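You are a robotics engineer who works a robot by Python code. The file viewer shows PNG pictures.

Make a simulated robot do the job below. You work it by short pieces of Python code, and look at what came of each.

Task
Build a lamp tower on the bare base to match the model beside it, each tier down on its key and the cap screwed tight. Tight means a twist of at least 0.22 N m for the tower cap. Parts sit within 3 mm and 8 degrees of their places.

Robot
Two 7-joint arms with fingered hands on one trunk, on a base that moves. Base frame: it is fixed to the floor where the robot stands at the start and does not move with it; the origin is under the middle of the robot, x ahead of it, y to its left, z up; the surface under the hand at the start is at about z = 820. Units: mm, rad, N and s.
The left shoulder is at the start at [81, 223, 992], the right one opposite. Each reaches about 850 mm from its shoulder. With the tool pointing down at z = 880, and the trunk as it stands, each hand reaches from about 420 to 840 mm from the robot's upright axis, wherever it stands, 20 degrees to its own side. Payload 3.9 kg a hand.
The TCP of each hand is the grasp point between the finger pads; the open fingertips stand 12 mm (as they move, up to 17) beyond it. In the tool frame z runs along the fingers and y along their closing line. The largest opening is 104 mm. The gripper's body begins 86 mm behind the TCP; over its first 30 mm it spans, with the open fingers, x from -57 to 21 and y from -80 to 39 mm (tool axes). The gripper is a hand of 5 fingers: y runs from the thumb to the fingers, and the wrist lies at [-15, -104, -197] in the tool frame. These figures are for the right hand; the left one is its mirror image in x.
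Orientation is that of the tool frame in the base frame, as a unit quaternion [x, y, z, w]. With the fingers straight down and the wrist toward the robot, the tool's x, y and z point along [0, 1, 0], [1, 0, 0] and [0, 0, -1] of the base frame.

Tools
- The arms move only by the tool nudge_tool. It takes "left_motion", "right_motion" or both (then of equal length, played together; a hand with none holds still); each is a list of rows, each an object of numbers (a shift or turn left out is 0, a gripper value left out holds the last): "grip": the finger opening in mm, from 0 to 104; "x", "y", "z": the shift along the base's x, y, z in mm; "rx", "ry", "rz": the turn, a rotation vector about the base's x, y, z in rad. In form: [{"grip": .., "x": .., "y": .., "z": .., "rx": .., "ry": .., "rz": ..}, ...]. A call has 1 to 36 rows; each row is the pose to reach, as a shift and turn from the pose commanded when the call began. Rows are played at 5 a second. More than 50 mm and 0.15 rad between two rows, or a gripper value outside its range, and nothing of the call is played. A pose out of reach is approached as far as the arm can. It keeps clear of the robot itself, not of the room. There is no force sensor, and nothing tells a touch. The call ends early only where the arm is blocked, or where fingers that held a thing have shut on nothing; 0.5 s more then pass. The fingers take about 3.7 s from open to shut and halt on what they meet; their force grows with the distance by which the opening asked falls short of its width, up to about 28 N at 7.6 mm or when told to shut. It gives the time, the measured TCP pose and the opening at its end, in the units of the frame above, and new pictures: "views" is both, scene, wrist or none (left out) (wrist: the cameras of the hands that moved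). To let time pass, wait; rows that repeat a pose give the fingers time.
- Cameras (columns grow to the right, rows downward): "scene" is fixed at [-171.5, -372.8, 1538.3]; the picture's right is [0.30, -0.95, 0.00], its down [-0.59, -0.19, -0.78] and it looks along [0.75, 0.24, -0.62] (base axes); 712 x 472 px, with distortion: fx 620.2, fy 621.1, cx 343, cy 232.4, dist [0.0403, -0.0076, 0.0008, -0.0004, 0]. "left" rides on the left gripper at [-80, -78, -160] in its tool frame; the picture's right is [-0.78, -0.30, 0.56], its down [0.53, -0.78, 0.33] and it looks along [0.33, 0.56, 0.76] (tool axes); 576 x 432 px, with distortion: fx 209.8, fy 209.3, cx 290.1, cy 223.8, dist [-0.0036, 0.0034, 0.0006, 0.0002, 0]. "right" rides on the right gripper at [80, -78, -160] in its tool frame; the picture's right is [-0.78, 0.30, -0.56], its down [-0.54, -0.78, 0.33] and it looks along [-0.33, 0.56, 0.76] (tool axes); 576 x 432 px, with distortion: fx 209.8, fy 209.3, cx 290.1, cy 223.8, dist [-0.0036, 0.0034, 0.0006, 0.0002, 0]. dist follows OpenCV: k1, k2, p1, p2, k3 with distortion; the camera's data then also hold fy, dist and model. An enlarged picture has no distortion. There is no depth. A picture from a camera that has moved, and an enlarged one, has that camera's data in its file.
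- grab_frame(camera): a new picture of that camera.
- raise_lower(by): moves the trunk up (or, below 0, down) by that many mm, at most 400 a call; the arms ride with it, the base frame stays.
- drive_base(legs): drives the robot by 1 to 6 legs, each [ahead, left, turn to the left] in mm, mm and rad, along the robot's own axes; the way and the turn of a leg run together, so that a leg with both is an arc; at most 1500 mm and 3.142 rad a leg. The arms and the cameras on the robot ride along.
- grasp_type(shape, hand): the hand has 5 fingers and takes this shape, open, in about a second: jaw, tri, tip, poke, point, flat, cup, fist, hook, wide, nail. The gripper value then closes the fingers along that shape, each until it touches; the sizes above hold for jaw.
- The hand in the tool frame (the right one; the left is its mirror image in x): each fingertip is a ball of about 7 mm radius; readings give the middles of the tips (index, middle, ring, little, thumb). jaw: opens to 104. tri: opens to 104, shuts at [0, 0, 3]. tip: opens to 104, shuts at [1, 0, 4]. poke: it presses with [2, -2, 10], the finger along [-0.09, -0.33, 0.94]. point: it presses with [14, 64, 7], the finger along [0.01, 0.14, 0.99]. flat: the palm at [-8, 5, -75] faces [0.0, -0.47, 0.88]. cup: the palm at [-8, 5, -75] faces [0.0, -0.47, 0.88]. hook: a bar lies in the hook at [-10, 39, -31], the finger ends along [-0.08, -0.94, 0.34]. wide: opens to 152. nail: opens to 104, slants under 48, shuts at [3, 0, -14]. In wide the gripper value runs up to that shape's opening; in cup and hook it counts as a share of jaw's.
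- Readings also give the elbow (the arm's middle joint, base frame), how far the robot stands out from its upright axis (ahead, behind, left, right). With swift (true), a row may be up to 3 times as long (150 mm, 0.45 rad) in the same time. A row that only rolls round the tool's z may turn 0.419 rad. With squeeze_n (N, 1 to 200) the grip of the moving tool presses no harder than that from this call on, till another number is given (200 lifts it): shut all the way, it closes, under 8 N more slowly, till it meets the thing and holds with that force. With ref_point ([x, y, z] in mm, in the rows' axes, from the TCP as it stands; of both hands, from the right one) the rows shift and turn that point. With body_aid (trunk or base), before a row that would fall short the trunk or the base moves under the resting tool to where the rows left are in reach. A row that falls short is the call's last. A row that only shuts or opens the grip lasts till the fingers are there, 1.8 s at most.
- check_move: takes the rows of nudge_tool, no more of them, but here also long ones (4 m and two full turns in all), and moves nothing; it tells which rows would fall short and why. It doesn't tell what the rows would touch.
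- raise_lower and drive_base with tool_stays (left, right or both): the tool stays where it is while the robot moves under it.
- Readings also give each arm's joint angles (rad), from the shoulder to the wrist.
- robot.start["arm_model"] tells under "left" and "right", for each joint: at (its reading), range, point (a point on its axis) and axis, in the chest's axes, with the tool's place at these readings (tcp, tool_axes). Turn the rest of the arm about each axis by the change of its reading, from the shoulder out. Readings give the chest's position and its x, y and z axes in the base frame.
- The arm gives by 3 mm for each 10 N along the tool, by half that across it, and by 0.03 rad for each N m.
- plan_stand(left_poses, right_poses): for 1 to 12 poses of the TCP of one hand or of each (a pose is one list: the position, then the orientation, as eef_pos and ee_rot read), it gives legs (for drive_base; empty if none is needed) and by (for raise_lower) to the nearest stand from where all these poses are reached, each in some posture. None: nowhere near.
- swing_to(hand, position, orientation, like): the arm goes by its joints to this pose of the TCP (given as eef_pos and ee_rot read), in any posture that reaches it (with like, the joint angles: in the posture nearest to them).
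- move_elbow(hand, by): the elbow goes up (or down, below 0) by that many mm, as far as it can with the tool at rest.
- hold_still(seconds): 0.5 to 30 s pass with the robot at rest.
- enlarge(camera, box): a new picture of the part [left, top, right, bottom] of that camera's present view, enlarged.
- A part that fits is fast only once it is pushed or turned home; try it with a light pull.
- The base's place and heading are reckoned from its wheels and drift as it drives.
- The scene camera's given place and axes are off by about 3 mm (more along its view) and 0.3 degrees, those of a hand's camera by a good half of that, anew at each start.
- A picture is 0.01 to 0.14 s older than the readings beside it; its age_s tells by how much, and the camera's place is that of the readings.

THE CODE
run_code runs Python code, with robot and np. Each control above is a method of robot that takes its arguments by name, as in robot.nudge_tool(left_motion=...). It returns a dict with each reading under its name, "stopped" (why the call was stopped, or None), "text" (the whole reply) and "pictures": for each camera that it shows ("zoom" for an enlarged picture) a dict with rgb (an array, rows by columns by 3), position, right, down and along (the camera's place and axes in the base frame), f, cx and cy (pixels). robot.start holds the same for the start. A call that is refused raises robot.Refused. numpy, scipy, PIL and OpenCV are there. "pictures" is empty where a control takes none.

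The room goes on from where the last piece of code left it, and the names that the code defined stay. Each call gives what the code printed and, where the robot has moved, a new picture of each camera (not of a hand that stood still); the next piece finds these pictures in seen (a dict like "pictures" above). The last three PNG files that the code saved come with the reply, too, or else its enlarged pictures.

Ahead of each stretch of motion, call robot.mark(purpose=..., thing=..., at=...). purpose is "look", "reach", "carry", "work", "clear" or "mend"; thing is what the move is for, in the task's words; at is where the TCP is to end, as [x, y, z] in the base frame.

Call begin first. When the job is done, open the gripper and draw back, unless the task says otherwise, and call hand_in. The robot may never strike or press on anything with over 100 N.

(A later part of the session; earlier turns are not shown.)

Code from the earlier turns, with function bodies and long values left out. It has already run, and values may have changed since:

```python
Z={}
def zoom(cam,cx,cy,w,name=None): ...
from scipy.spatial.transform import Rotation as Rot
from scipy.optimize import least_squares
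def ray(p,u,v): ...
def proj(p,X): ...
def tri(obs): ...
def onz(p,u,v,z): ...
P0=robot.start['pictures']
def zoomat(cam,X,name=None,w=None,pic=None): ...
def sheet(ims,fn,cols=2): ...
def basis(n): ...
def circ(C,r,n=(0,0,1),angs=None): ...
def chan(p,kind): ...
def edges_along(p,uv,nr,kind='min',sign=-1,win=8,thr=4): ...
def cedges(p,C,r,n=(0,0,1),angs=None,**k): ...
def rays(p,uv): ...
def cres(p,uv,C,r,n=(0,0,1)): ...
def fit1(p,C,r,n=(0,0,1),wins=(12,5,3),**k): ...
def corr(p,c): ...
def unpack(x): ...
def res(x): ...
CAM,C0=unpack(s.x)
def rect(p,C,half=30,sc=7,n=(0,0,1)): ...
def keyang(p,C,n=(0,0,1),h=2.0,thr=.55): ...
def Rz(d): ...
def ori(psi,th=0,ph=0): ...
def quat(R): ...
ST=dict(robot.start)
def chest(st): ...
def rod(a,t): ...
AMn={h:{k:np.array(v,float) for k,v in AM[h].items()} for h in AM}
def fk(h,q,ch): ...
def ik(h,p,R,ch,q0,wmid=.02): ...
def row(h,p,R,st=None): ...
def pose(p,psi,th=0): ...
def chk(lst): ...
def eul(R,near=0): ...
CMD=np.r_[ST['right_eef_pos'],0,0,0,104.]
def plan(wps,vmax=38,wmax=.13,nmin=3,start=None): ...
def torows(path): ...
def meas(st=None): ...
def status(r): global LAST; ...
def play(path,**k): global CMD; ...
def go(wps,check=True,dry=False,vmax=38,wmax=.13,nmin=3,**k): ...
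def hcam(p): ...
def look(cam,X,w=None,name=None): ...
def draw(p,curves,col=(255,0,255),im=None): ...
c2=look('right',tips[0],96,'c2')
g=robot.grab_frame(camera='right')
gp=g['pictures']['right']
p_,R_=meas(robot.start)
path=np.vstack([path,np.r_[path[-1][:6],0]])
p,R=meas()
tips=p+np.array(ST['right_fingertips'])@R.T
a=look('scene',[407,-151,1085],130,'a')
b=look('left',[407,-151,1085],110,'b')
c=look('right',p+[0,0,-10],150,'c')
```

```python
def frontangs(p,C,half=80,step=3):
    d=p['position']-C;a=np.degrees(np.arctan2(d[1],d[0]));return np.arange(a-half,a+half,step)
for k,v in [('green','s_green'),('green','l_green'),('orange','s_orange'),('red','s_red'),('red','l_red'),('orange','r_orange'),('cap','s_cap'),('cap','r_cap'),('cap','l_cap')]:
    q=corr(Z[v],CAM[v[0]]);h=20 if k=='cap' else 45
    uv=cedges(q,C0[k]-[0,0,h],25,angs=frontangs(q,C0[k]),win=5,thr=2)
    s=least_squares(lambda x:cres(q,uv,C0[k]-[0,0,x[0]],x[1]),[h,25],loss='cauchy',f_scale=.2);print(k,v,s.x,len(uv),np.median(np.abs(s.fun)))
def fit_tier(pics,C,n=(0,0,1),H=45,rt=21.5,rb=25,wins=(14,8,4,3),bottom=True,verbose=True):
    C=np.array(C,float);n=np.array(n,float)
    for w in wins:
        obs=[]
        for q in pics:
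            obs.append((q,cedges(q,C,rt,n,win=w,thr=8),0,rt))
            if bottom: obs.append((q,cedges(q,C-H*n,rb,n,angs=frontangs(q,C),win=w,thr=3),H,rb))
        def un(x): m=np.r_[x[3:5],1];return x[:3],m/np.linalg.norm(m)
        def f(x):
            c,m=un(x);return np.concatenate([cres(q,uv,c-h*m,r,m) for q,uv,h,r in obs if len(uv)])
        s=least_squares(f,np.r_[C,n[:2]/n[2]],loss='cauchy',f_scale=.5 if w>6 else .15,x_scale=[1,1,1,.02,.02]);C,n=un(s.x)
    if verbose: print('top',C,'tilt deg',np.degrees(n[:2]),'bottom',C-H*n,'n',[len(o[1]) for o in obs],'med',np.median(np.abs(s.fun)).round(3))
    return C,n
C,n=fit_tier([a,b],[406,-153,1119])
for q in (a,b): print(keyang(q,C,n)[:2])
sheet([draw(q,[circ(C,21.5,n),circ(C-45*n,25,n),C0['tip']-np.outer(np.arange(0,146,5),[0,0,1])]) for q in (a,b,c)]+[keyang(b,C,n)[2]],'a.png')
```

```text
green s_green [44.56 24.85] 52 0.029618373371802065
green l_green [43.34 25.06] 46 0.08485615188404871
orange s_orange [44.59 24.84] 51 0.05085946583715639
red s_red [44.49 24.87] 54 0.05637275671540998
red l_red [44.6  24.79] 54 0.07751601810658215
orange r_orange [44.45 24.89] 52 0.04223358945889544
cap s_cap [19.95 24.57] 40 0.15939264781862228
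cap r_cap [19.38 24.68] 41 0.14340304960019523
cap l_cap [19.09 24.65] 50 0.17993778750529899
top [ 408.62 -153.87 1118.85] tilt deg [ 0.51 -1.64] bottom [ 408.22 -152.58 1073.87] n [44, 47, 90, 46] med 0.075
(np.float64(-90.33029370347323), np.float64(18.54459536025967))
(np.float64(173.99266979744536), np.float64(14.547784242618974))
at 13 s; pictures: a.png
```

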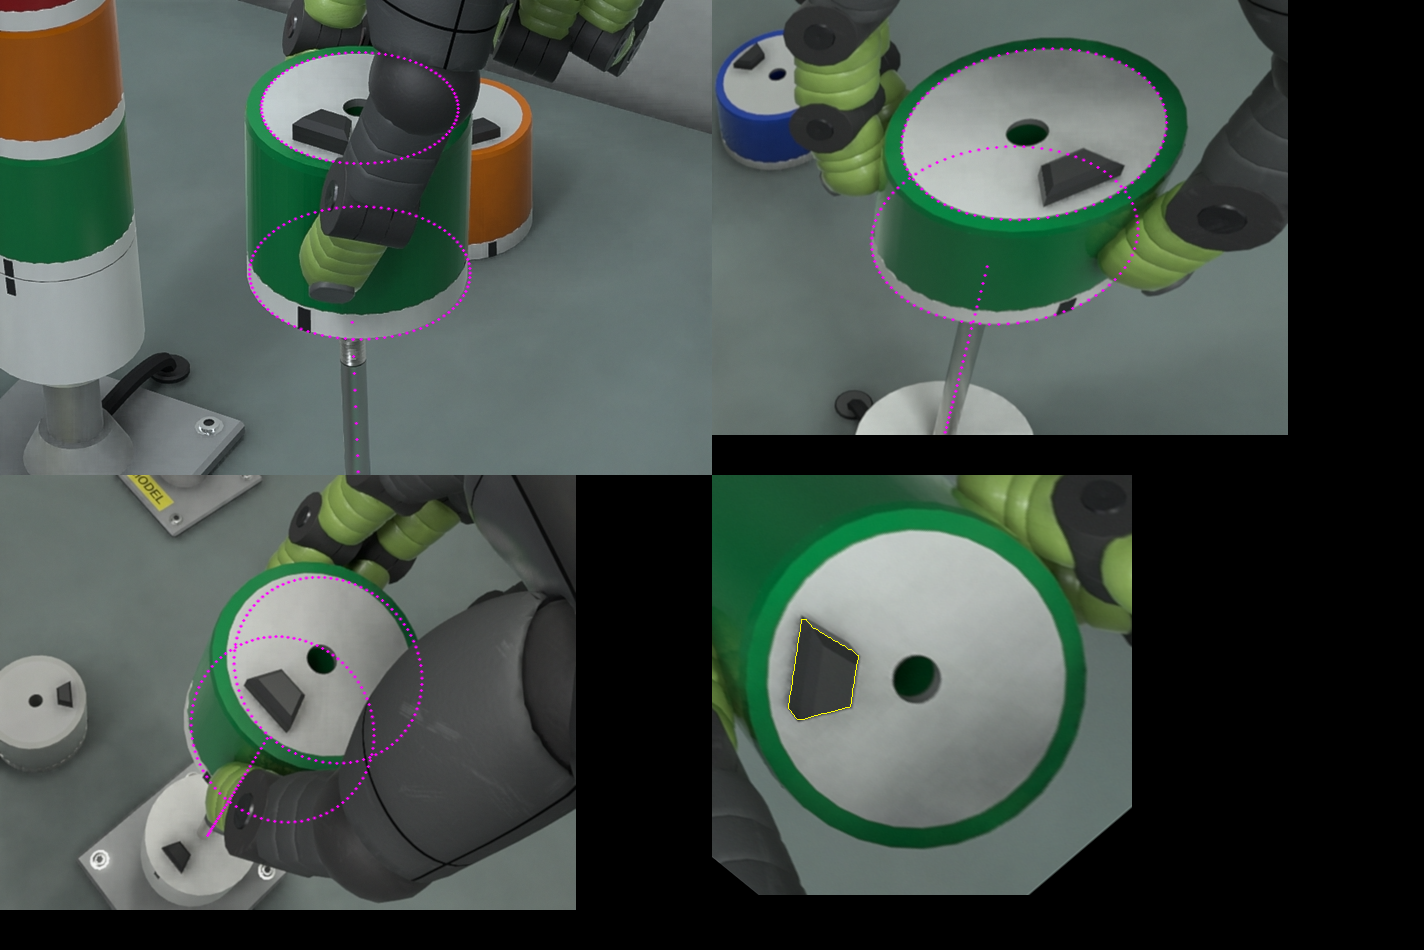

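```python
qs=[corr(Z[v],CAM[v[0]]) for v in ['s_mtop','l_orange']]
Cm=np.array([591,17,1071.])
for w in (14,8,4,3):
    ob=[cedges(q,Cm,23,win=w,thr=3) for q in qs]
    s=least_squares(lambda x:np.concatenate([cres(q,uv,x,23) for q,uv in zip(qs,ob)]),Cm,loss='cauchy',f_scale=.2);Cm=s.x
print('model top',Cm,np.median(np.abs(s.fun)))
LM={'basetop':(C0['basetop'],25),'blue':(C0['blue'],21.5),'cap':(C0['cap'],23),'model':(fit1(qs[1],Cm,23,wins=(4,3))[:2])}
print(LM['model'])
def regleft(keys):
    ob=[]
    for k in keys:
        C,r=LM[k];q=look('left',C);ob.append((q,C,r))
    x=np.zeros(6)
    for w in (10,4,3):
        uvs=[cedges(corr(q,x),C,r,win=w,thr=4) for q,C,r in ob]
        s=least_squares(lambda x:np.r_[np.concatenate([cres(corr(q,x),uv,C,r) for (q,C,r),uv in zip(ob,uvs)]),x/[3,3,3,.01,.01,.01]*.3],x,loss='soft_l1',f_scale=.15,x_scale=[1,1,1,.002,.002,.002]);x=s.x
    print('left reg',x[:3],np.degrees(x[3:]),np.median(np.abs(s.fun)).round(3),[len(u) for u in uvs]);return x
xl=regleft(['basetop','blue','cap','model'])
b2=corr(b,xl)
def rodoff(q,z0,z1):
    zs=np.arange(z0,z1,1.);A=np.c_[np.tile(C0['tip'][:2],(len(zs),1)),zs]
    d=C0['tip']-q['position'];l=np.array([-d[1],d[0],0]);l/=np.linalg.norm(l);out=[]
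    for sg in (1,-1):
        uv=proj(q,A+3*sg*l);nr=uv-proj(q,A);nr/=np.linalg.norm(nr,axis=1)[:,None]
        e=edges_along(q,uv,nr,sign=0,win=5,thr=2);dd=rays(q,e)
        t=np.linalg.norm(d[:2])/np.linalg.norm(dd[:,:2],axis=1)
        out.append(np.median((q['position']+dd*t[:,None]-C0['tip'])@l))
    return l,np.array(out)
print(rodoff(a,1000,1050),rodoff(b2,950,1000),rodoff(corr(Z['l_b'],CAM['l']),950,1000),rodoff(corr(Z['l_b'],CAM['l']),1030,1055))
C,n=fit_tier([a,b2],C,n,H=44.5,rb=24.85,wins=(5,3,3));print(keyang(b2,C,n)[:2])
for q in (a,b2): fit_tier([q],C,n,H=44.5,rb=24.85,wins=(3,3))
Cc,nc=fit_tier([c],C+[0,2,2],n,H=44.5,rb=24.85,bottom=False);print(keyang(c,Cc,nc)[:2])
```

```text
model top [ 598.17   19.64 1068.36] 0.05383413797310155
(array([ 598.21,   19.58, 1068.36]), np.float64(22.98739056120416))
left reg [ 0.15 -0.52  0.15] [0.07 0.06 0.03] 0.03 [86, 56, 89, 87]
(array([-0.36,  0.93,  0.  ]), array([ 3.02, -2.86])) (array([0.72, 0.69, 0.  ]), array([ 2.99, -2.95])) (array([0.72, 0.69, 0.  ]), array([ 2.99, -2.88])) (array([0.72, 0.69, 0.  ]), array([ 3.05, -2.9 ]))
top [ 408.51 -153.97 1118.71] tilt deg [ 0.93 -2.23] bottom [ 407.79 -152.24 1074.25] n [45, 52, 90, 46] med 0.058
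(np.float64(173.71902721213144), np.float64(14.578295694715534))
top [ 407.59 -154.2  1119.34] tilt deg [ 0.95 -2.23] bottom [ 406.85 -152.46 1074.88] n [45, 51] med 0.039
top [ 408.54 -153.96 1118.8 ] tilt deg [ 1.  -2.2] bottom [ 407.76 -152.25 1074.34] n [90, 46] med 0.011
top [ 409.26 -151.55 1116.92] tilt deg [ 0.82 -2.13] bottom [ 408.62 -149.89 1072.46] n [68] med 0.033
(np.float64(-85.73041299611195), np.float64(17.62243993029162))
at 13 s; pictures: 067_zoom.png, 069_zoom.png, 071_zoom.png
```

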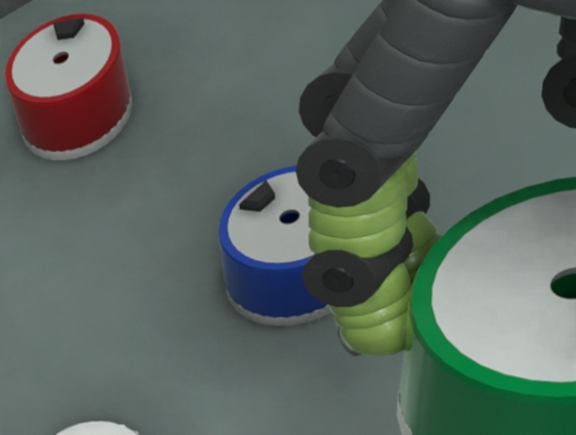

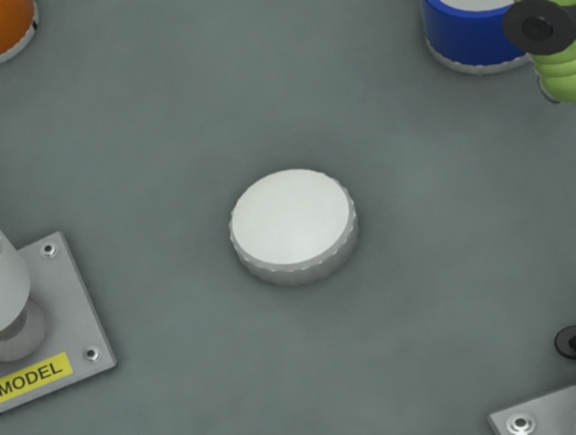

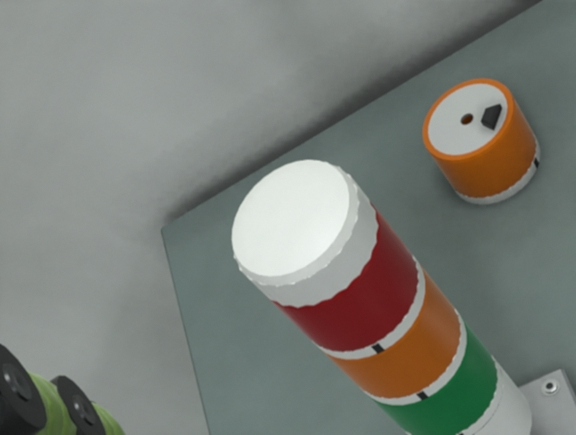

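```python
ROD=C0['tip'][:2].copy();H=44.5
def aim(C,n,key,zb,keyto=170.8,Hh=None):
    Hh=Hh or H
    B=C-Hh*n;ax=np.cross(n,[0,0,1]);Rt=Rot.from_rotvec(ax).as_matrix()
    dy=0 if key is None else (keyto-key+180)%360-180
    Rc=Rz(dy)@Rt
    pn=np.r_[ROD,zb]+Rc@(CMD[:3]-B)
    return np.r_[pn,eul(Rc@ori(*CMD[3:6]),CMD[3]+dy)]
def carryover(C,n,old,new):
    M=ori(*new[3:6])@ori(*old[3:6]).T;return new[:3]+M@(C-old[:3]),M@n
def measure(C,n,keys=('basetop','cap','model'),use='sl',bottom=True,wins=(10,5,3,3)):
    global a,b,c,xl
    xl=regleft(list(keys))
    a=look('scene',C-[0,0,30],130);b=corr(look('left',C-[0,0,25],110),xl);c=look('right',C-[0,0,10],150)
    C,n=fit_tier([{'s':a,'l':b}[u] for u in use],C,n,H=H,rb=24.85,wins=wins,bottom=bottom)
    k=keyang(b,C,n);print('key',k[:2],'off top',C[:2]-ROD,'off bottom',(C-H*n)[:2]-ROD)
    sheet([draw(q,[circ(C,21.5,n,np.arange(0,360,10.)),circ(C-H*n,24.85,n,frontangs(q,C,step=10))]) for q in (a,b)]+[c['rgb'],k[2]],'a.png')
    return C,n,k[0]
T=aim(C,n,173.7,1062);print(T)
old=CMD.copy();r=go([T],vmax=8);C,n=carryover(C,n,old,CMD)
C,n,key=measure(C,n)
```

```text
[ 406.97 -145.35 1090.56   16.16   19.59   -0.16]
4 rows
t 14.3 stopped None | cmd [ 406.97 -145.35 1090.56   16.16   19.59   -0.16    0.  ] | meas [ 406.7 -145.4 1092. ] [16.32 19.66  0.06] grip 39.9
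  tips [[9.5, 24.2, 4.0], [-6.7, 27.2, 4.2], [-25.0, -4.8, -65.4], [-36.7, -5.3, -70.5], [0.8, -31.9, 3.2]] q [2.436, 0.995, -1.271, 1.993, 1.944, -1.477, 1.012] chest [44.8, -1.3, 1001.2]
left reg [0.34 0.06 0.09] [ 0.04  0.07 -0.  ] 0.033 [86, 90, 87]
top [ 406.95 -149.98 1106.99] tilt deg [0.33 0.16] bottom [ 406.69 -150.1  1062.49] n [53, 45, 90, 44] med 0.056
key (np.float64(170.51843888842984), np.float64(14.60571603854081)) off top [-0.    0.73] off bottom [-0.26  0.6 ]
at 14 s; pictures: scene, right, a.png
```

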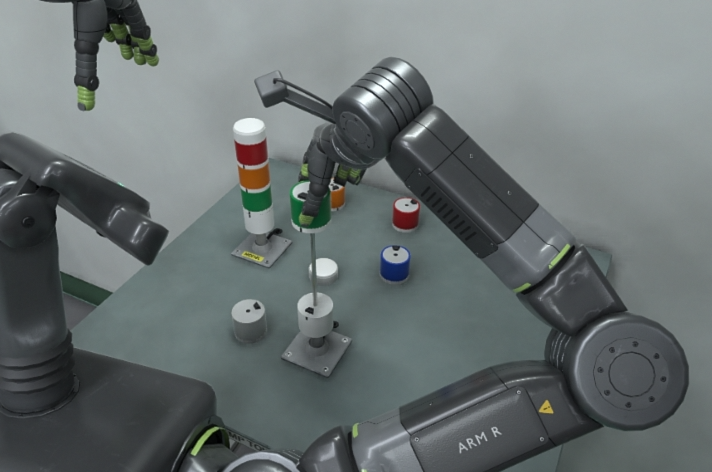

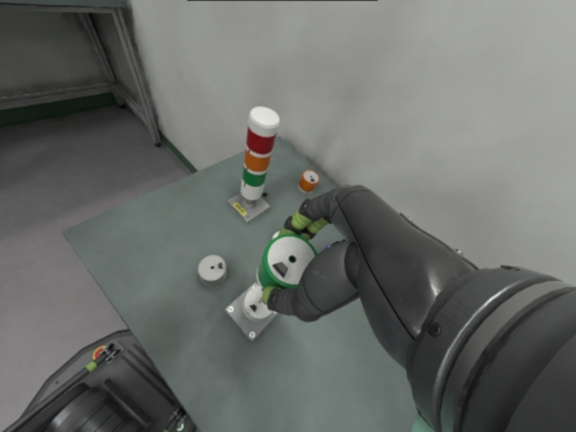

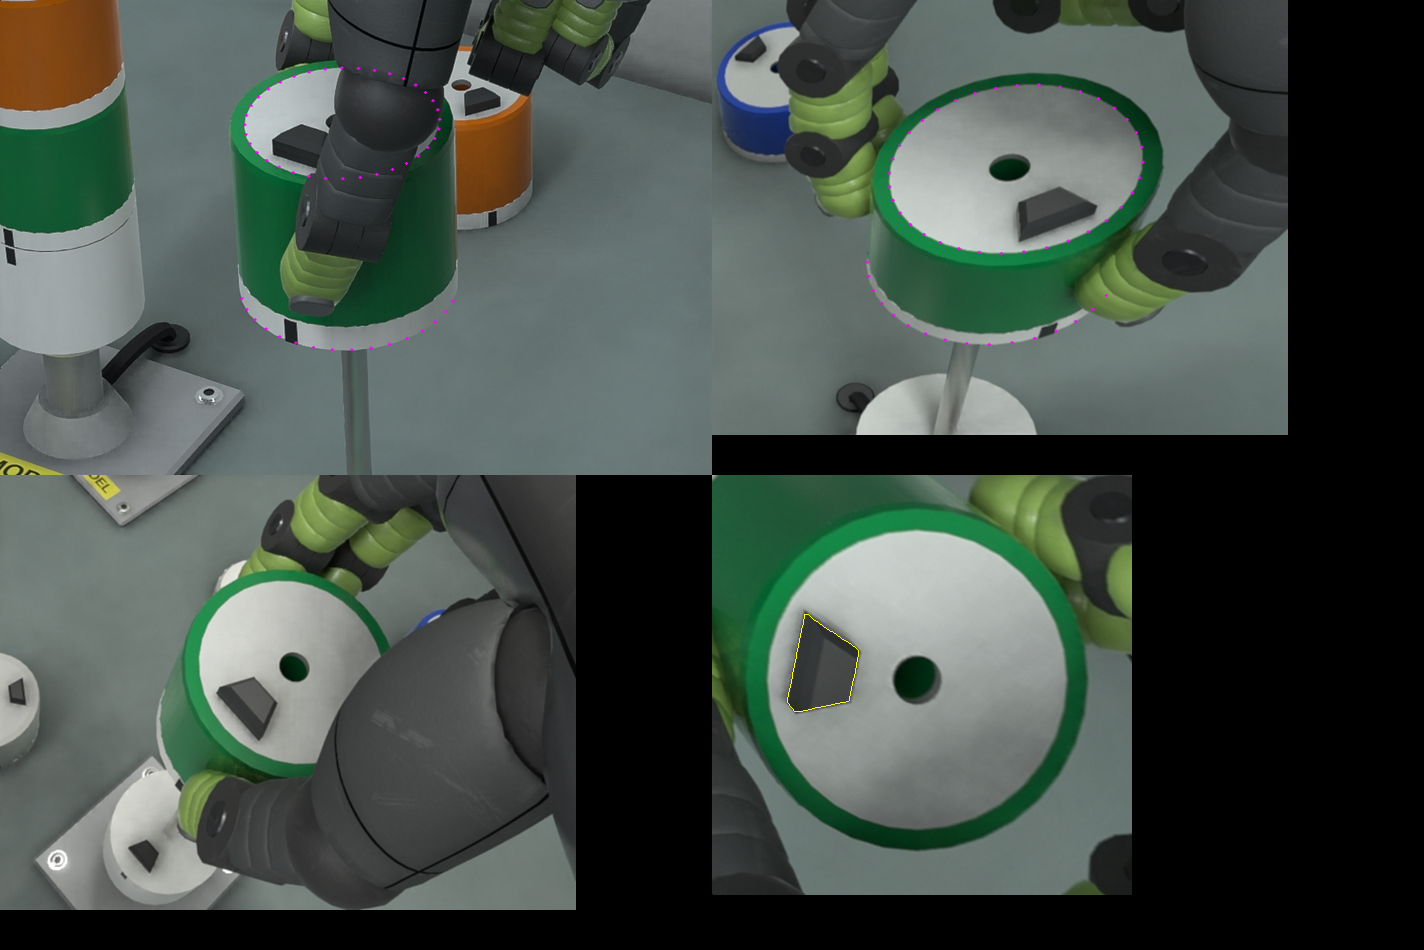

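```python
T=CMD[:6]+[.2,-.65,0,0,0,0]
old=CMD.copy();r=go([T-[0,0,2,0,0,0],T-[0,0,16,0,0,0]],vmax=6);C,n=carryover(C,n,old,CMD);print('expect',C)
C,n,key=measure(C,n)
```

```text
5 rows
t 15.8 stopped None | cmd [ 407.17 -146.   1074.56   16.16   19.59   -0.16    0.  ] | meas [ 406.7 -146.  1074.8] [16.24 19.76  0.14] grip 39.9
  tips [[9.5, 24.2, 4.0], [-6.7, 27.2, 4.2], [-25.0, -4.8, -65.4], [-36.7, -5.3, -70.5], [0.8, -31.9, 3.2]] q [2.433, 1.025, -1.309, 2.04, 1.932, -1.431, 1.014] chest [44.6, -1.3, 1001.3]
expect [ 407.15 -150.63 1090.99]
left reg [ 0.11 -0.32  0.19] [0.08 0.07 0.01] 0.037 [86, 89, 87]
top [ 406.89 -150.34 1090.5 ] tilt deg [0.33 0.03] bottom [ 406.63 -150.36 1046.  ] n [51, 44, 90, 43] med 0.062
key (np.float64(170.53284867818817), np.float64(14.565567934258155)) off top [-0.07  0.36] off bottom [-0.33  0.34]
at 16 s; pictures: scene, right, a.png
```

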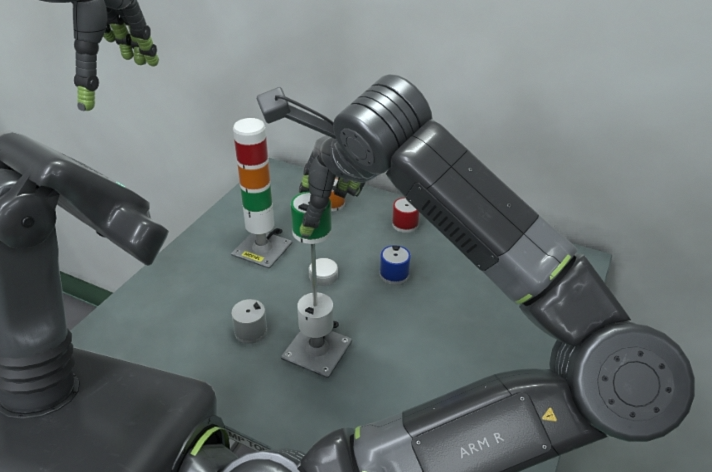

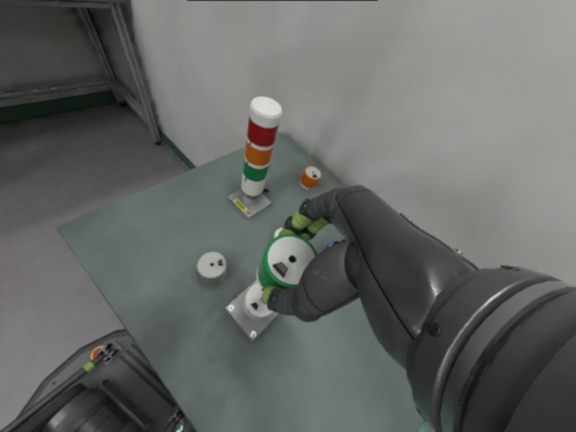

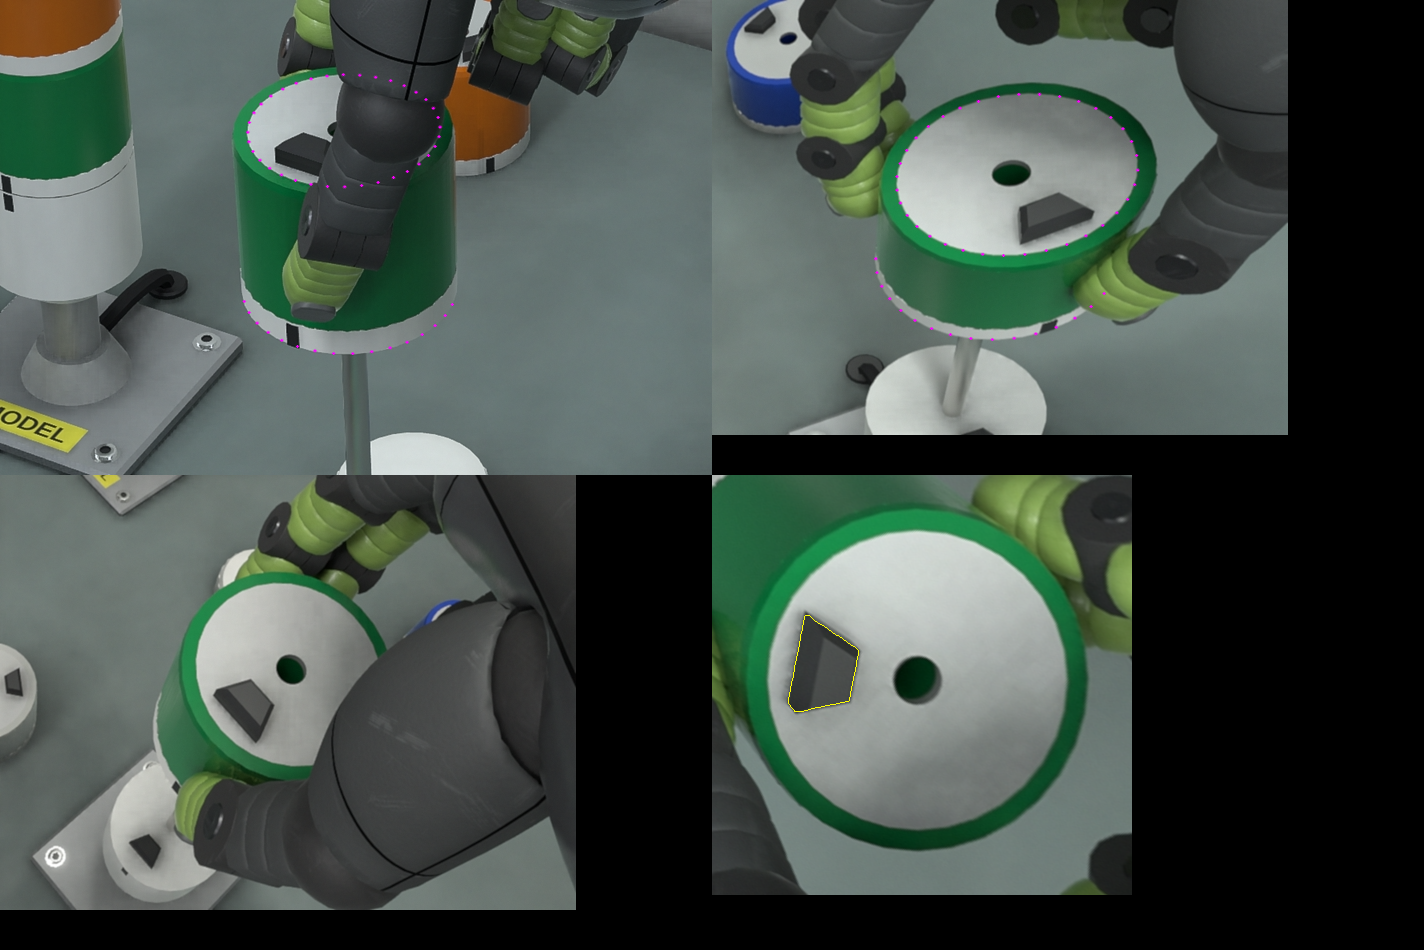

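```python
Cc,nc=fit_tier([c],C+[0,2,-1],n,H=H,bottom=False)
line=Cc+np.outer(np.arange(0,103,2),n)
g=hcam(robot.grab_frame(camera='right')['pictures']['right'])
q=look('right',line[30],260);q2=corr(look('left',C+[0,0,60],260),xl);q3=look('scene',C+[0,0,60],200)
line2=C+np.outer(np.arange(0,103,2),n)
sheet([draw(q,[line]+[circ(x,3,angs=np.arange(0,360,20.)) for x in line[::10]]),draw(q2,[line2]),draw(q3,[line2])],'a.png')
```

```text
top [ 407.58 -147.78 1089.03] tilt deg [0.32 0.11] bottom [ 407.34 -147.87 1044.53] n [67] med 0.025
at 16 s; pictures: a.png
```

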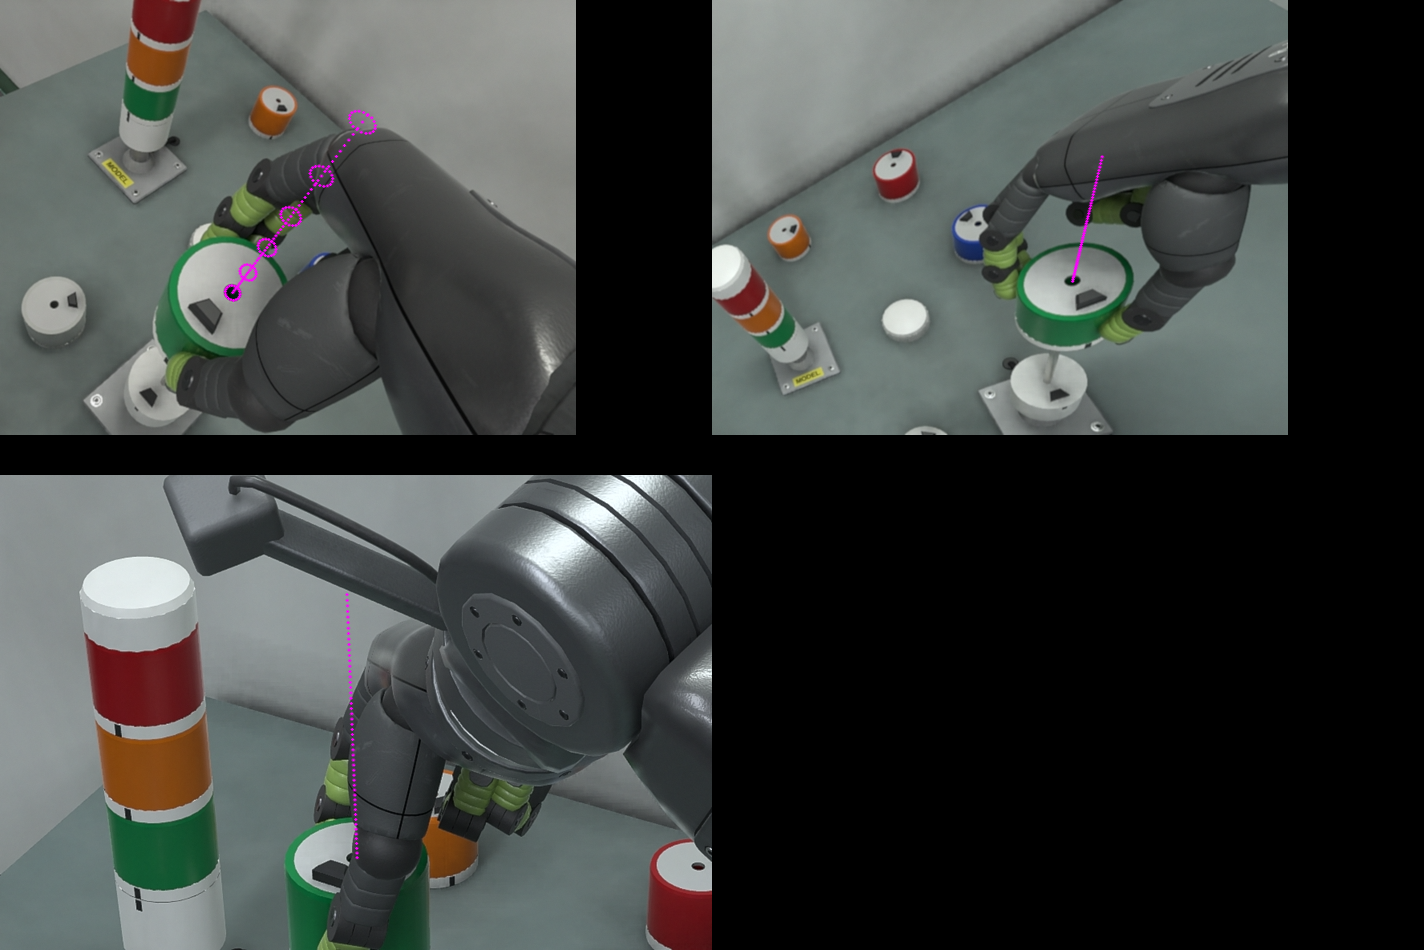

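```python
HC0=(c['rgb'].copy(),)
def inhand(c,C,n):
    Cc,nc=fit_tier([c],C+[0,2,-1],n,H=H,bottom=False,verbose=False)
    M=np.stack([c[k] for k in ['right','down','along']]);return M@(Cc-c['position']),np.degrees(M@nc)
print(inhand(c,C,n))
T=CMD[:6]+[.2,-.25,0,0,0,0]
old=CMD.copy();r=go([T-[0,0,70,0,0,0]],vmax=13);C,n=carryover(C,n,old,CMD);print('expect',C)
C,n,key=measure(C,n,keys=('cap','model','blue'));print(inhand(c,C,n))
```

```text
(array([  1.9 ,  30.19, 180.15]), array([ 15.04, -28.52, -47.36]))
8 rows
t 17.8 stopped None | cmd [ 407.37 -146.25 1004.56   16.16   19.59   -0.16    0.  ] | meas [ 407.5 -145.9 1006.3] [16.43 19.74 -0.05] grip 39.7
  tips [[9.5, 24.2, 4.0], [-8.5, 26.7, 3.4], [-25.0, -4.8, -65.4], [-36.7, -5.3, -70.5], [0.8, -31.9, 3.2]] q [2.304, 1.121, -1.342, 2.22, 1.815, -1.309, 1.051] chest [44.4, -0.7, 999.9]
expect [ 407.09 -150.59 1020.5 ]
left reg [ 0.71 -0.36  0.2 ] [0.05 0.09 0.06] 0.02 [89, 87, 90]
top [ 406.58 -150.8  1021.82] tilt deg [ 0.18 -0.06] bottom [ 406.44 -150.75  977.32] n [41, 46, 90, 22] med 0.08
key (np.float64(169.84086170850813), np.float64(14.496459208627536)) off top [-0.38 -0.1 ] off bottom [-0.52 -0.05]
(array([  1.93,  30.06, 180.06]), array([ 14.79, -28.6 , -47.39]))
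at 18 s; pictures: scene, right, a.png
```

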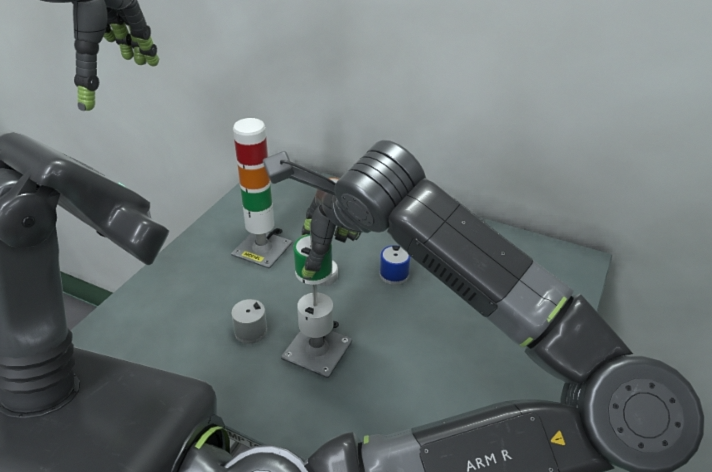

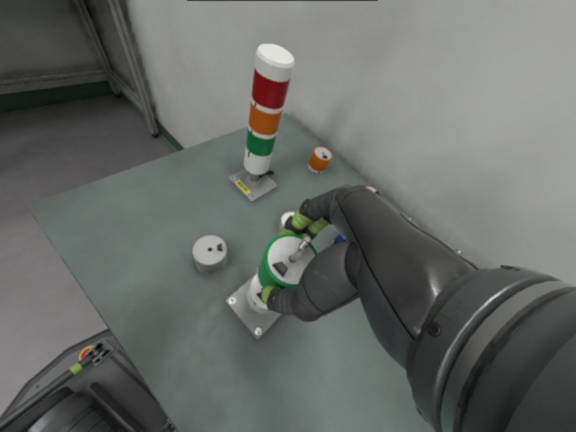

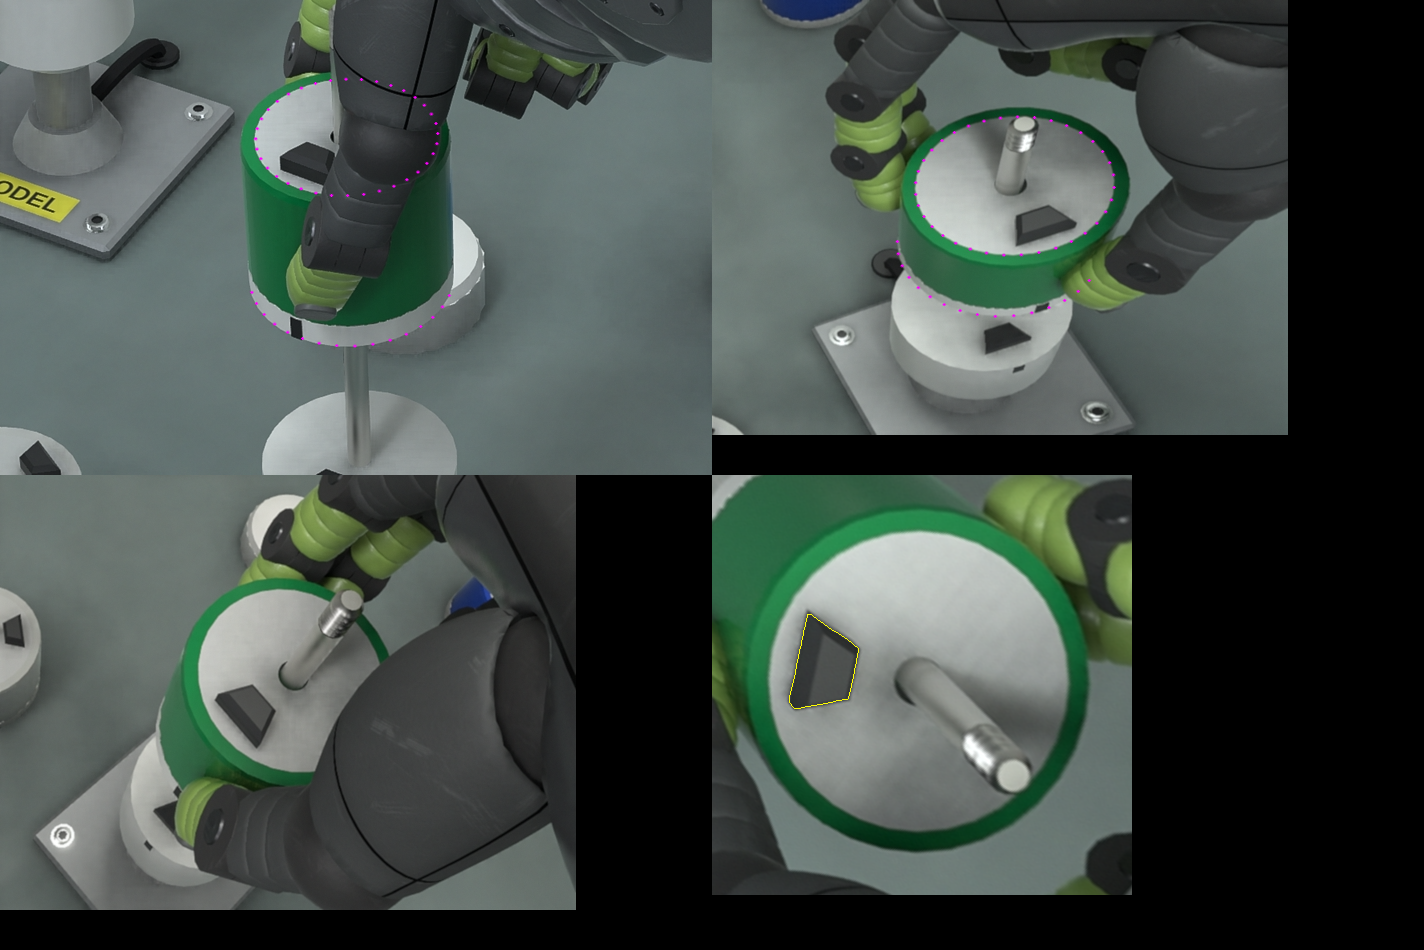

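```python
T=CMD[:6]+[.4,0,0,.8,0,0]
p1=plan([T-[0,0,55,0,0,0]],vmax=13)
path=np.vstack([p1]+[p1[-1]-[0,0,d,0,0,0,0] for d in (3.5,6.5,8.7)])
old=CMD.copy();r=play(path);C,n=carryover(C,n,old,CMD);print('expect',C)
C,n,key=measure(C,n,keys=('cap','model','blue'),bottom=False);print(inhand(c,C,n))
```

```text
t 20.1 stopped None | cmd [ 407.77 -146.25  940.86   16.96   19.59   -0.16    0.  ] | meas [ 407.6 -145.3  942.2] [16.84 19.92  0.01] grip 39.7
  tips [[9.5, 24.2, 4.0], [-8.5, 26.7, 3.4], [-25.0, -4.8, -65.4], [-36.7, -5.3, -70.5], [0.8, -31.9, 3.2]] q [2.194, 1.189, -1.431, 2.34, 1.667, -1.176, 1.068] chest [44.5, -0.8, 1001.0]
expect [ 407.04 -150.81  958.12]
left reg [-0.03 -0.82  0.6 ] [0.08 0.08 0.09] 0.025 [88, 87, 90]
top [ 406.73 -151.12  958.88] tilt deg [-0.33  0.08] bottom [ 406.98 -151.18  914.38] n [39, 86] med 0.061
key (np.float64(168.82850310757888), np.float64(15.114617416572957)) off top [-0.23 -0.41] off bottom [ 0.03 -0.48]
(array([  2.23,  30.39, 179.95]), array([ 14.98, -28.33, -47.49]))
at 20 s; pictures: scene, right, a.png
```

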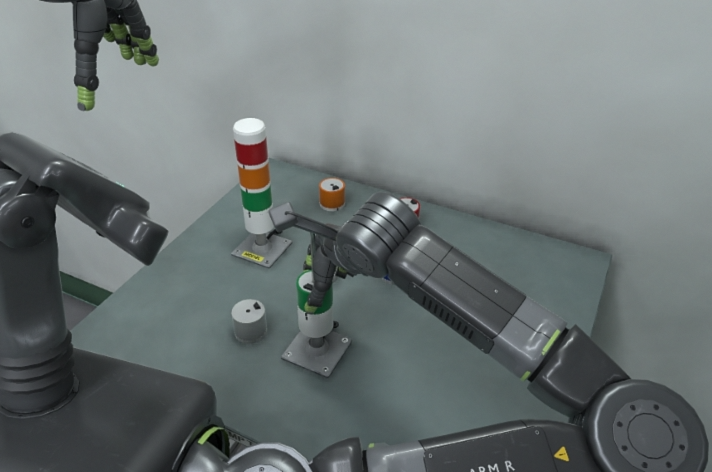

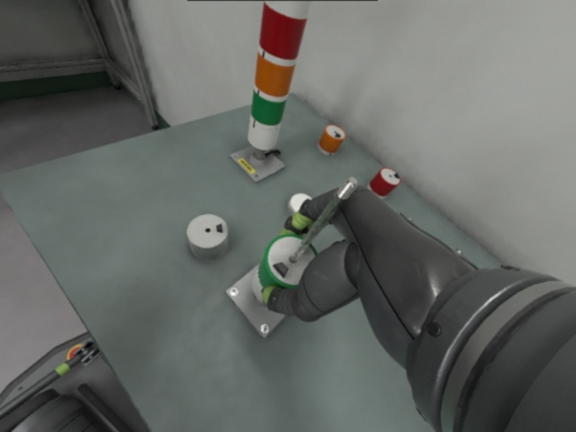

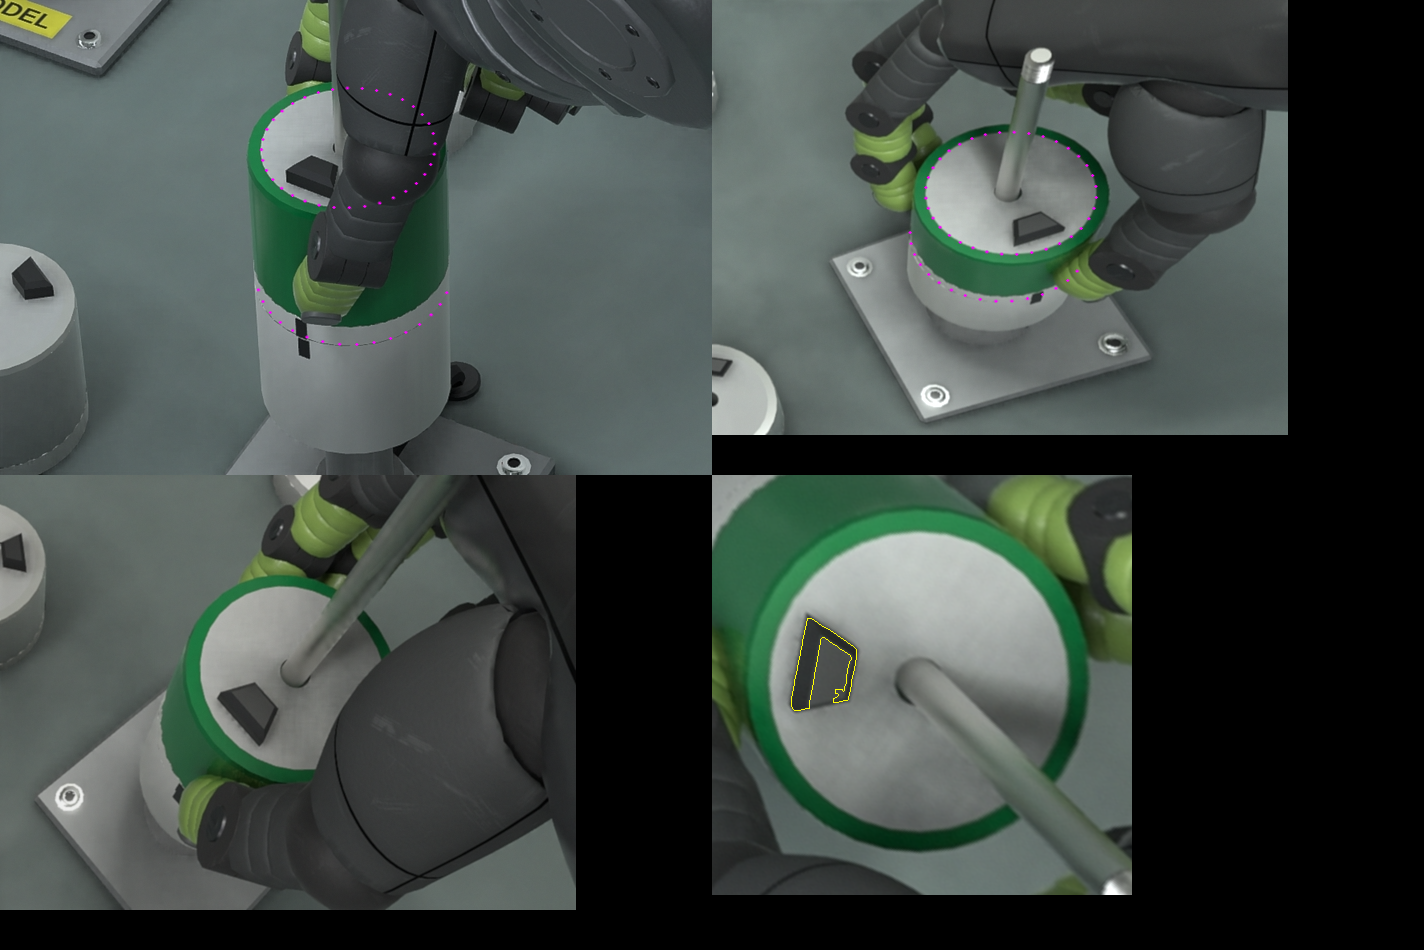

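```python
Mc=np.stack([c[k] for k in ['right','down','along']],1)
p,R=meas();RTC=R.T@Mc;PTC=np.array([80,-78,-161.])
print(RTC,R.T@(c['position']-p))
gt=PTC+RTC@np.array([1.9,30.19,180.15]);gn=RTC@np.radians([15.04,-28.52,-47.36]);print('green top in tool',gt,gn,'axis at z=3',gt+gn*(3-gt[2])/gn[2])
robot.mark(purpose='work',thing='green tier',at=[408,-146,940])
r=play(np.array([CMD-[0,0,1.2,0,0,0,0]]))
robot.mark(purpose='clear',thing='green tier',at=[428,-212,985])
w=CMD.copy();w[6]=76
path=np.vstack([w,plan([[415,-172,958,17,19.6,0],[432,-212,985,18,19,0]],start=w,vmax=30)])
r=play(path)
robot.mark(purpose='reach',thing='orange tier',at=[764,-55,848])
r=go([[570,-195,1000,21,17,0],[715,-92,955,24,15,0],[760,-58,903,25,15,0]])
def intool(q,X):
    M=np.stack([q[k] for k in ['right','down','along']]);return PTC+RTC@(M@(X-q['position']))
c=look('right',C0['orange'],130);Cc,nc=fit_tier([c],C0['orange'],H=H,bottom=False,wins=(25,14,8,4,3))
print('orange top in cmd frame',CMD[:3]+ori(*CMD[3:6])@intool(c,Cc))
p,R=meas();tips=p+np.array(ST['right_fingertips'])@R.T
a=look('scene',[407,-151,940],130);b=look('left',C0['orange']+[0,0,20],110)
sheet([a['rgb'],draw(b,[tips]),draw(c,[circ(Cc,21.5,nc)])],'a.png')
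```

```text
[[-0.77 -0.54 -0.34]
 [ 0.3  -0.78  0.56]
 [-0.56  0.33  0.76]] [  80.41  -78.82 -161.13]
green top in tool [  1.8   -0.8  -15.09] [ 0.34  0.01 -0.94] axis at z=3 [-4.76 -0.9   3.  ]
t 20.4 stopped None | cmd [ 407.77 -146.25  939.66   16.96   19.59   -0.16    0.  ] | meas [ 407.6 -145.3  941.9] [16.84 19.92  0.01] grip 40.2
  tips [[9.5, 24.2, 4.0], [-8.5, 26.7, 3.4], [-25.0, -4.8, -65.4], [-36.7, -5.3, -70.5], [0.8, -31.9, 3.2]] q [2.192, 1.19, -1.431, 2.342, 1.665, -1.176, 1.068] chest [44.5, -0.7, 1001.0]
t 23.1 stopped None | cmd [ 432. -212.  985.   18.   19.    0.   76.] | meas [ 431.4 -212.2  986.9] [18.05 18.98  0.12] grip 77.6
  tips [[9.1, 45.3, 4.5], [-8.9, 45.1, 4.7], [-25.1, -6.6, -54.7], [-36.1, -8.5, -62.4], [-0.4, -45.4, 3.0]] q [2.213, 1.276, -1.354, 2.133, 1.847, -1.299, 0.749] chest [44.7, -1.2, 1000.9]
13 rows
t 26.8 stopped None | cmd [760. -58. 903.  25.  15.   0.  76.] | meas [757.4 -55.5 904. ] [24.94 15.02  0.18] grip 77.6
  tips [[9.1, 45.3, 4.5], [-8.9, 45.1, 4.7], [-25.1, -6.6, -54.7], [-36.1, -8.5, -62.4], [-0.4, -45.4, 3.0]] q [1.951, 0.15, -1.429, 0.534, 1.763, -1.124, 0.002] chest [46.2, -0.8, 1001.5]
top [766.34 -55.44 861.23] tilt deg [-0.11  0.06] bottom [766.42 -55.49 816.73] n [90] med 0.029
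orange top in cmd frame [769.85 -57.69 863.18]
at 27 s; pictures: scene, right, a.png
```

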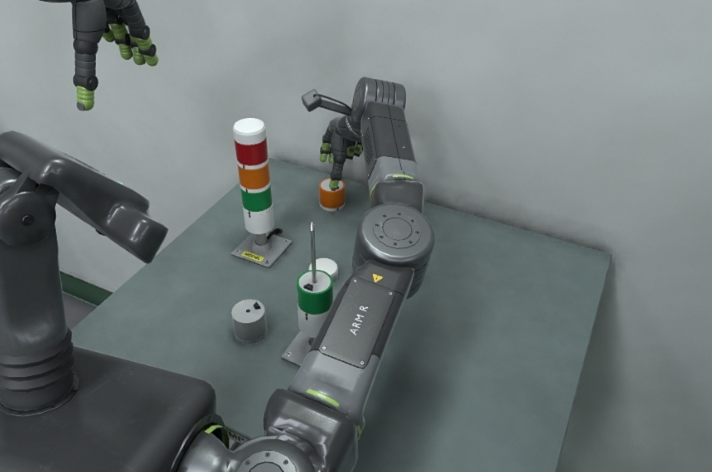

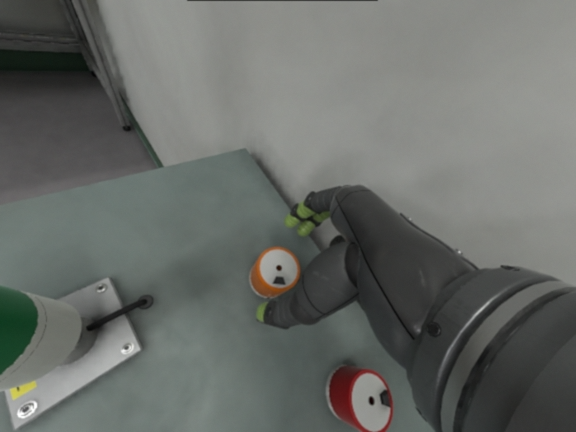

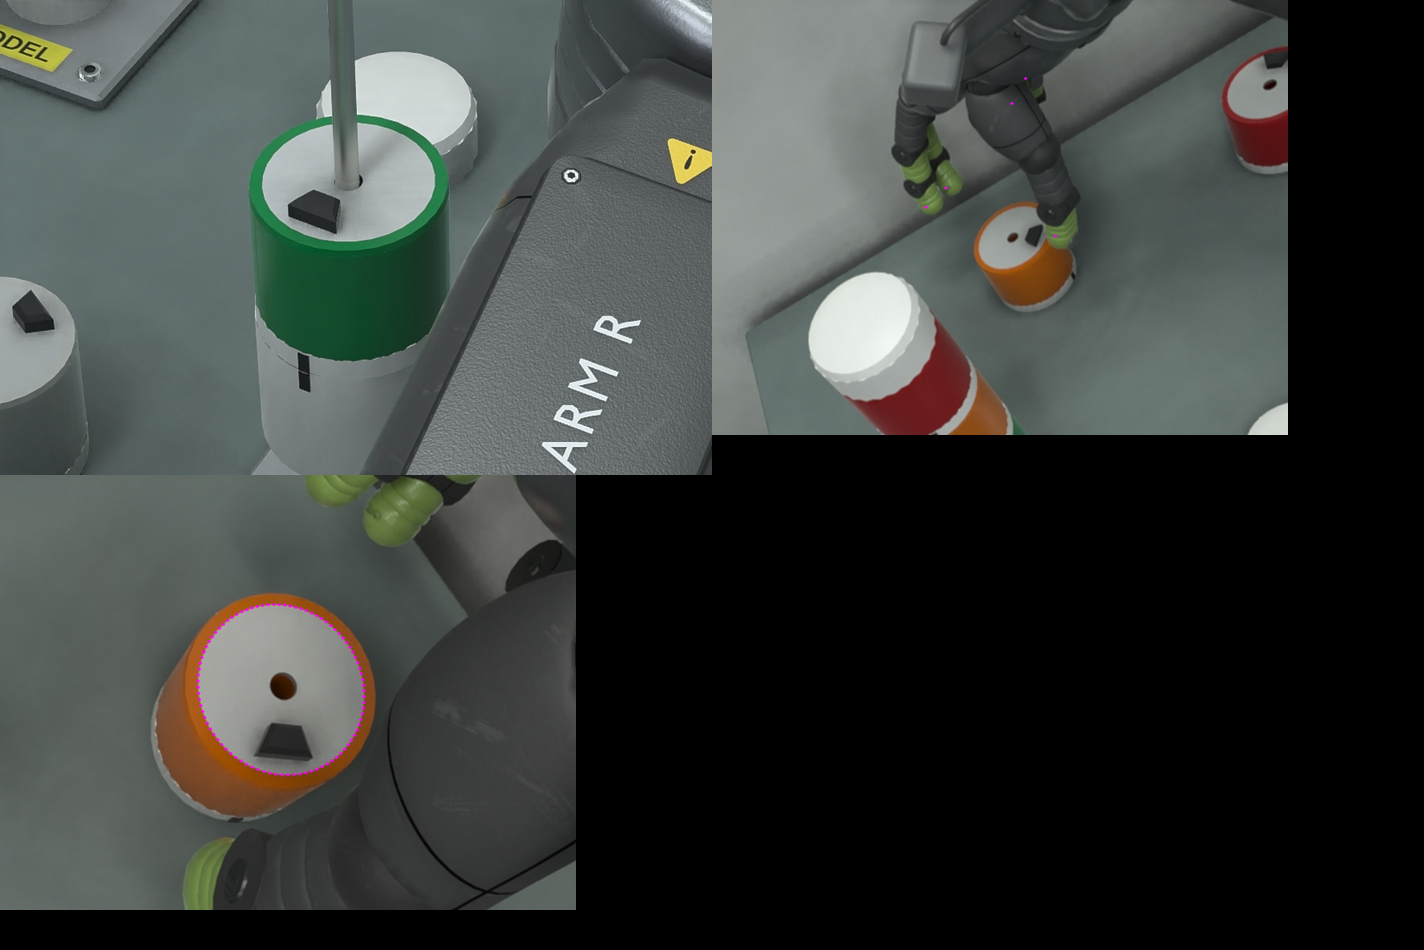

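```python
print(ST['right_elbow'],ST['right_joint angles'])
print(fk('right',ST['right_joint angles'],chest(ST))[2])
def swivel(pts):
    s,e,w=pts[1],pts[3],pts[5];u=(w-s)/np.linalg.norm(w-s);v=(e-s)-u*((e-s)@u);l=np.cross(u,[0,0,1]);l/=np.linalg.norm(l)
    return np.arctan2(v@np.cross(l,u),v@l)
def ik2(p,R,sw,q0,ch):
    lo,hi=AMn['right']['range'].T
    def f(q):
        P,Q,pts=fk('right',q,ch);return np.r_[(P-p)/10,Rot.from_matrix(Q@R.T).as_rotvec()*30,(swivel(pts)-sw)*2]
    s=least_squares(f,np.clip(q0,lo+1e-3,hi-1e-3),bounds=(lo,hi));return s.x,np.linalg.norm(s.fun[:6])*10
def roddist(pts):
    S=np.vstack([np.linspace(pts[i],pts[j],20) for i,j in [(1,2),(2,3),(3,4),(4,5)]]);Rr=np.c_[np.tile(ROD,(20,1)),np.linspace(950,1060,20)]
    return np.linalg.norm(S[:,None]-Rr[None],axis=2).min()
q=np.array(ST['right_joint angles']);P,_,pts=fk('right',q,chest(ST));sw=swivel(pts);off=P-CMD[:3];print(np.degrees(sw),roddist(pts),off)
for psi in (10,15,20,25):
  for th in (10,15):
    for z in (848,890):
        q1,e=ik2(np.array([770.7,-57.3,z])+off,ori(psi,th),sw,q,chest(ST));pts=fk('right',q1,chest(ST))[2]
        print(psi,th,z,round(e,1),q1[3].round(2),pts[3].round(),roddist(pts).round())
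b=look('left',[407,-200,1040],220);a=look('scene',[407,-200,1040],220);sheet([a['rgb'],b['rgb']],'a.png')
```

```text
[404.6, -249.8, 1037.2] [1.951, 0.15, -1.429, 0.534, 1.763, -1.124, 0.002]
[[  83.61 -153.1   992.36]
 [  83.57 -222.6   992.36]
 [ 179.92 -237.27 1004.72]
 [ 407.47 -251.87 1036.59]
 [ 503.24 -234.43 1053.27]
 [ 690.4  -158.38 1091.92]
 [ 715.4  -134.08 1049.45]]
-6.960926508610029 99.67243706938848 [-3.29  2.96  1.98]
10 10 848 0.0 0.76 [ 409. -265. 1006.] 107.0
10 10 890 0.0 0.7 [ 408. -257. 1029.] 101.0
10 15 848 0.0 0.76 [ 408. -274. 1004.] 117.0
10 15 890 0.0 0.71 [ 407. -267. 1026.] 110.0
15 10 848 0.0 0.71 [ 409. -262. 1007.] 106.0
15 10 890 0.0 0.65 [ 408. -253. 1030.] 99.0
15 15 848 0.0 0.69 [ 408. -268. 1005.] 113.0
15 15 890 0.0 0.63 [ 408. -260. 1028.] 106.0
20 10 848 0.0 0.64 [ 410. -256. 1008.] 102.0
20 10 890 0.0 0.58 [ 409. -246. 1031.] 93.0
20 15 848 0.0 0.6 [ 410. -258. 1007.] 105.0
20 15 890 0.0 0.53 [ 409. -248. 1030.] 96.0
25 10 848 0.0 0.55 [ 410. -247. 1010.] 94.0
25 10 890 0.0 0.47 [ 409. -235. 1033.] 83.0
25 15 848 0.0 0.47 [ 411. -242. 1009.] 91.0
25 15 890 0.0 0.38 [ 409. -228. 1032.] 77.0
at 27 s; pictures: a.png
```

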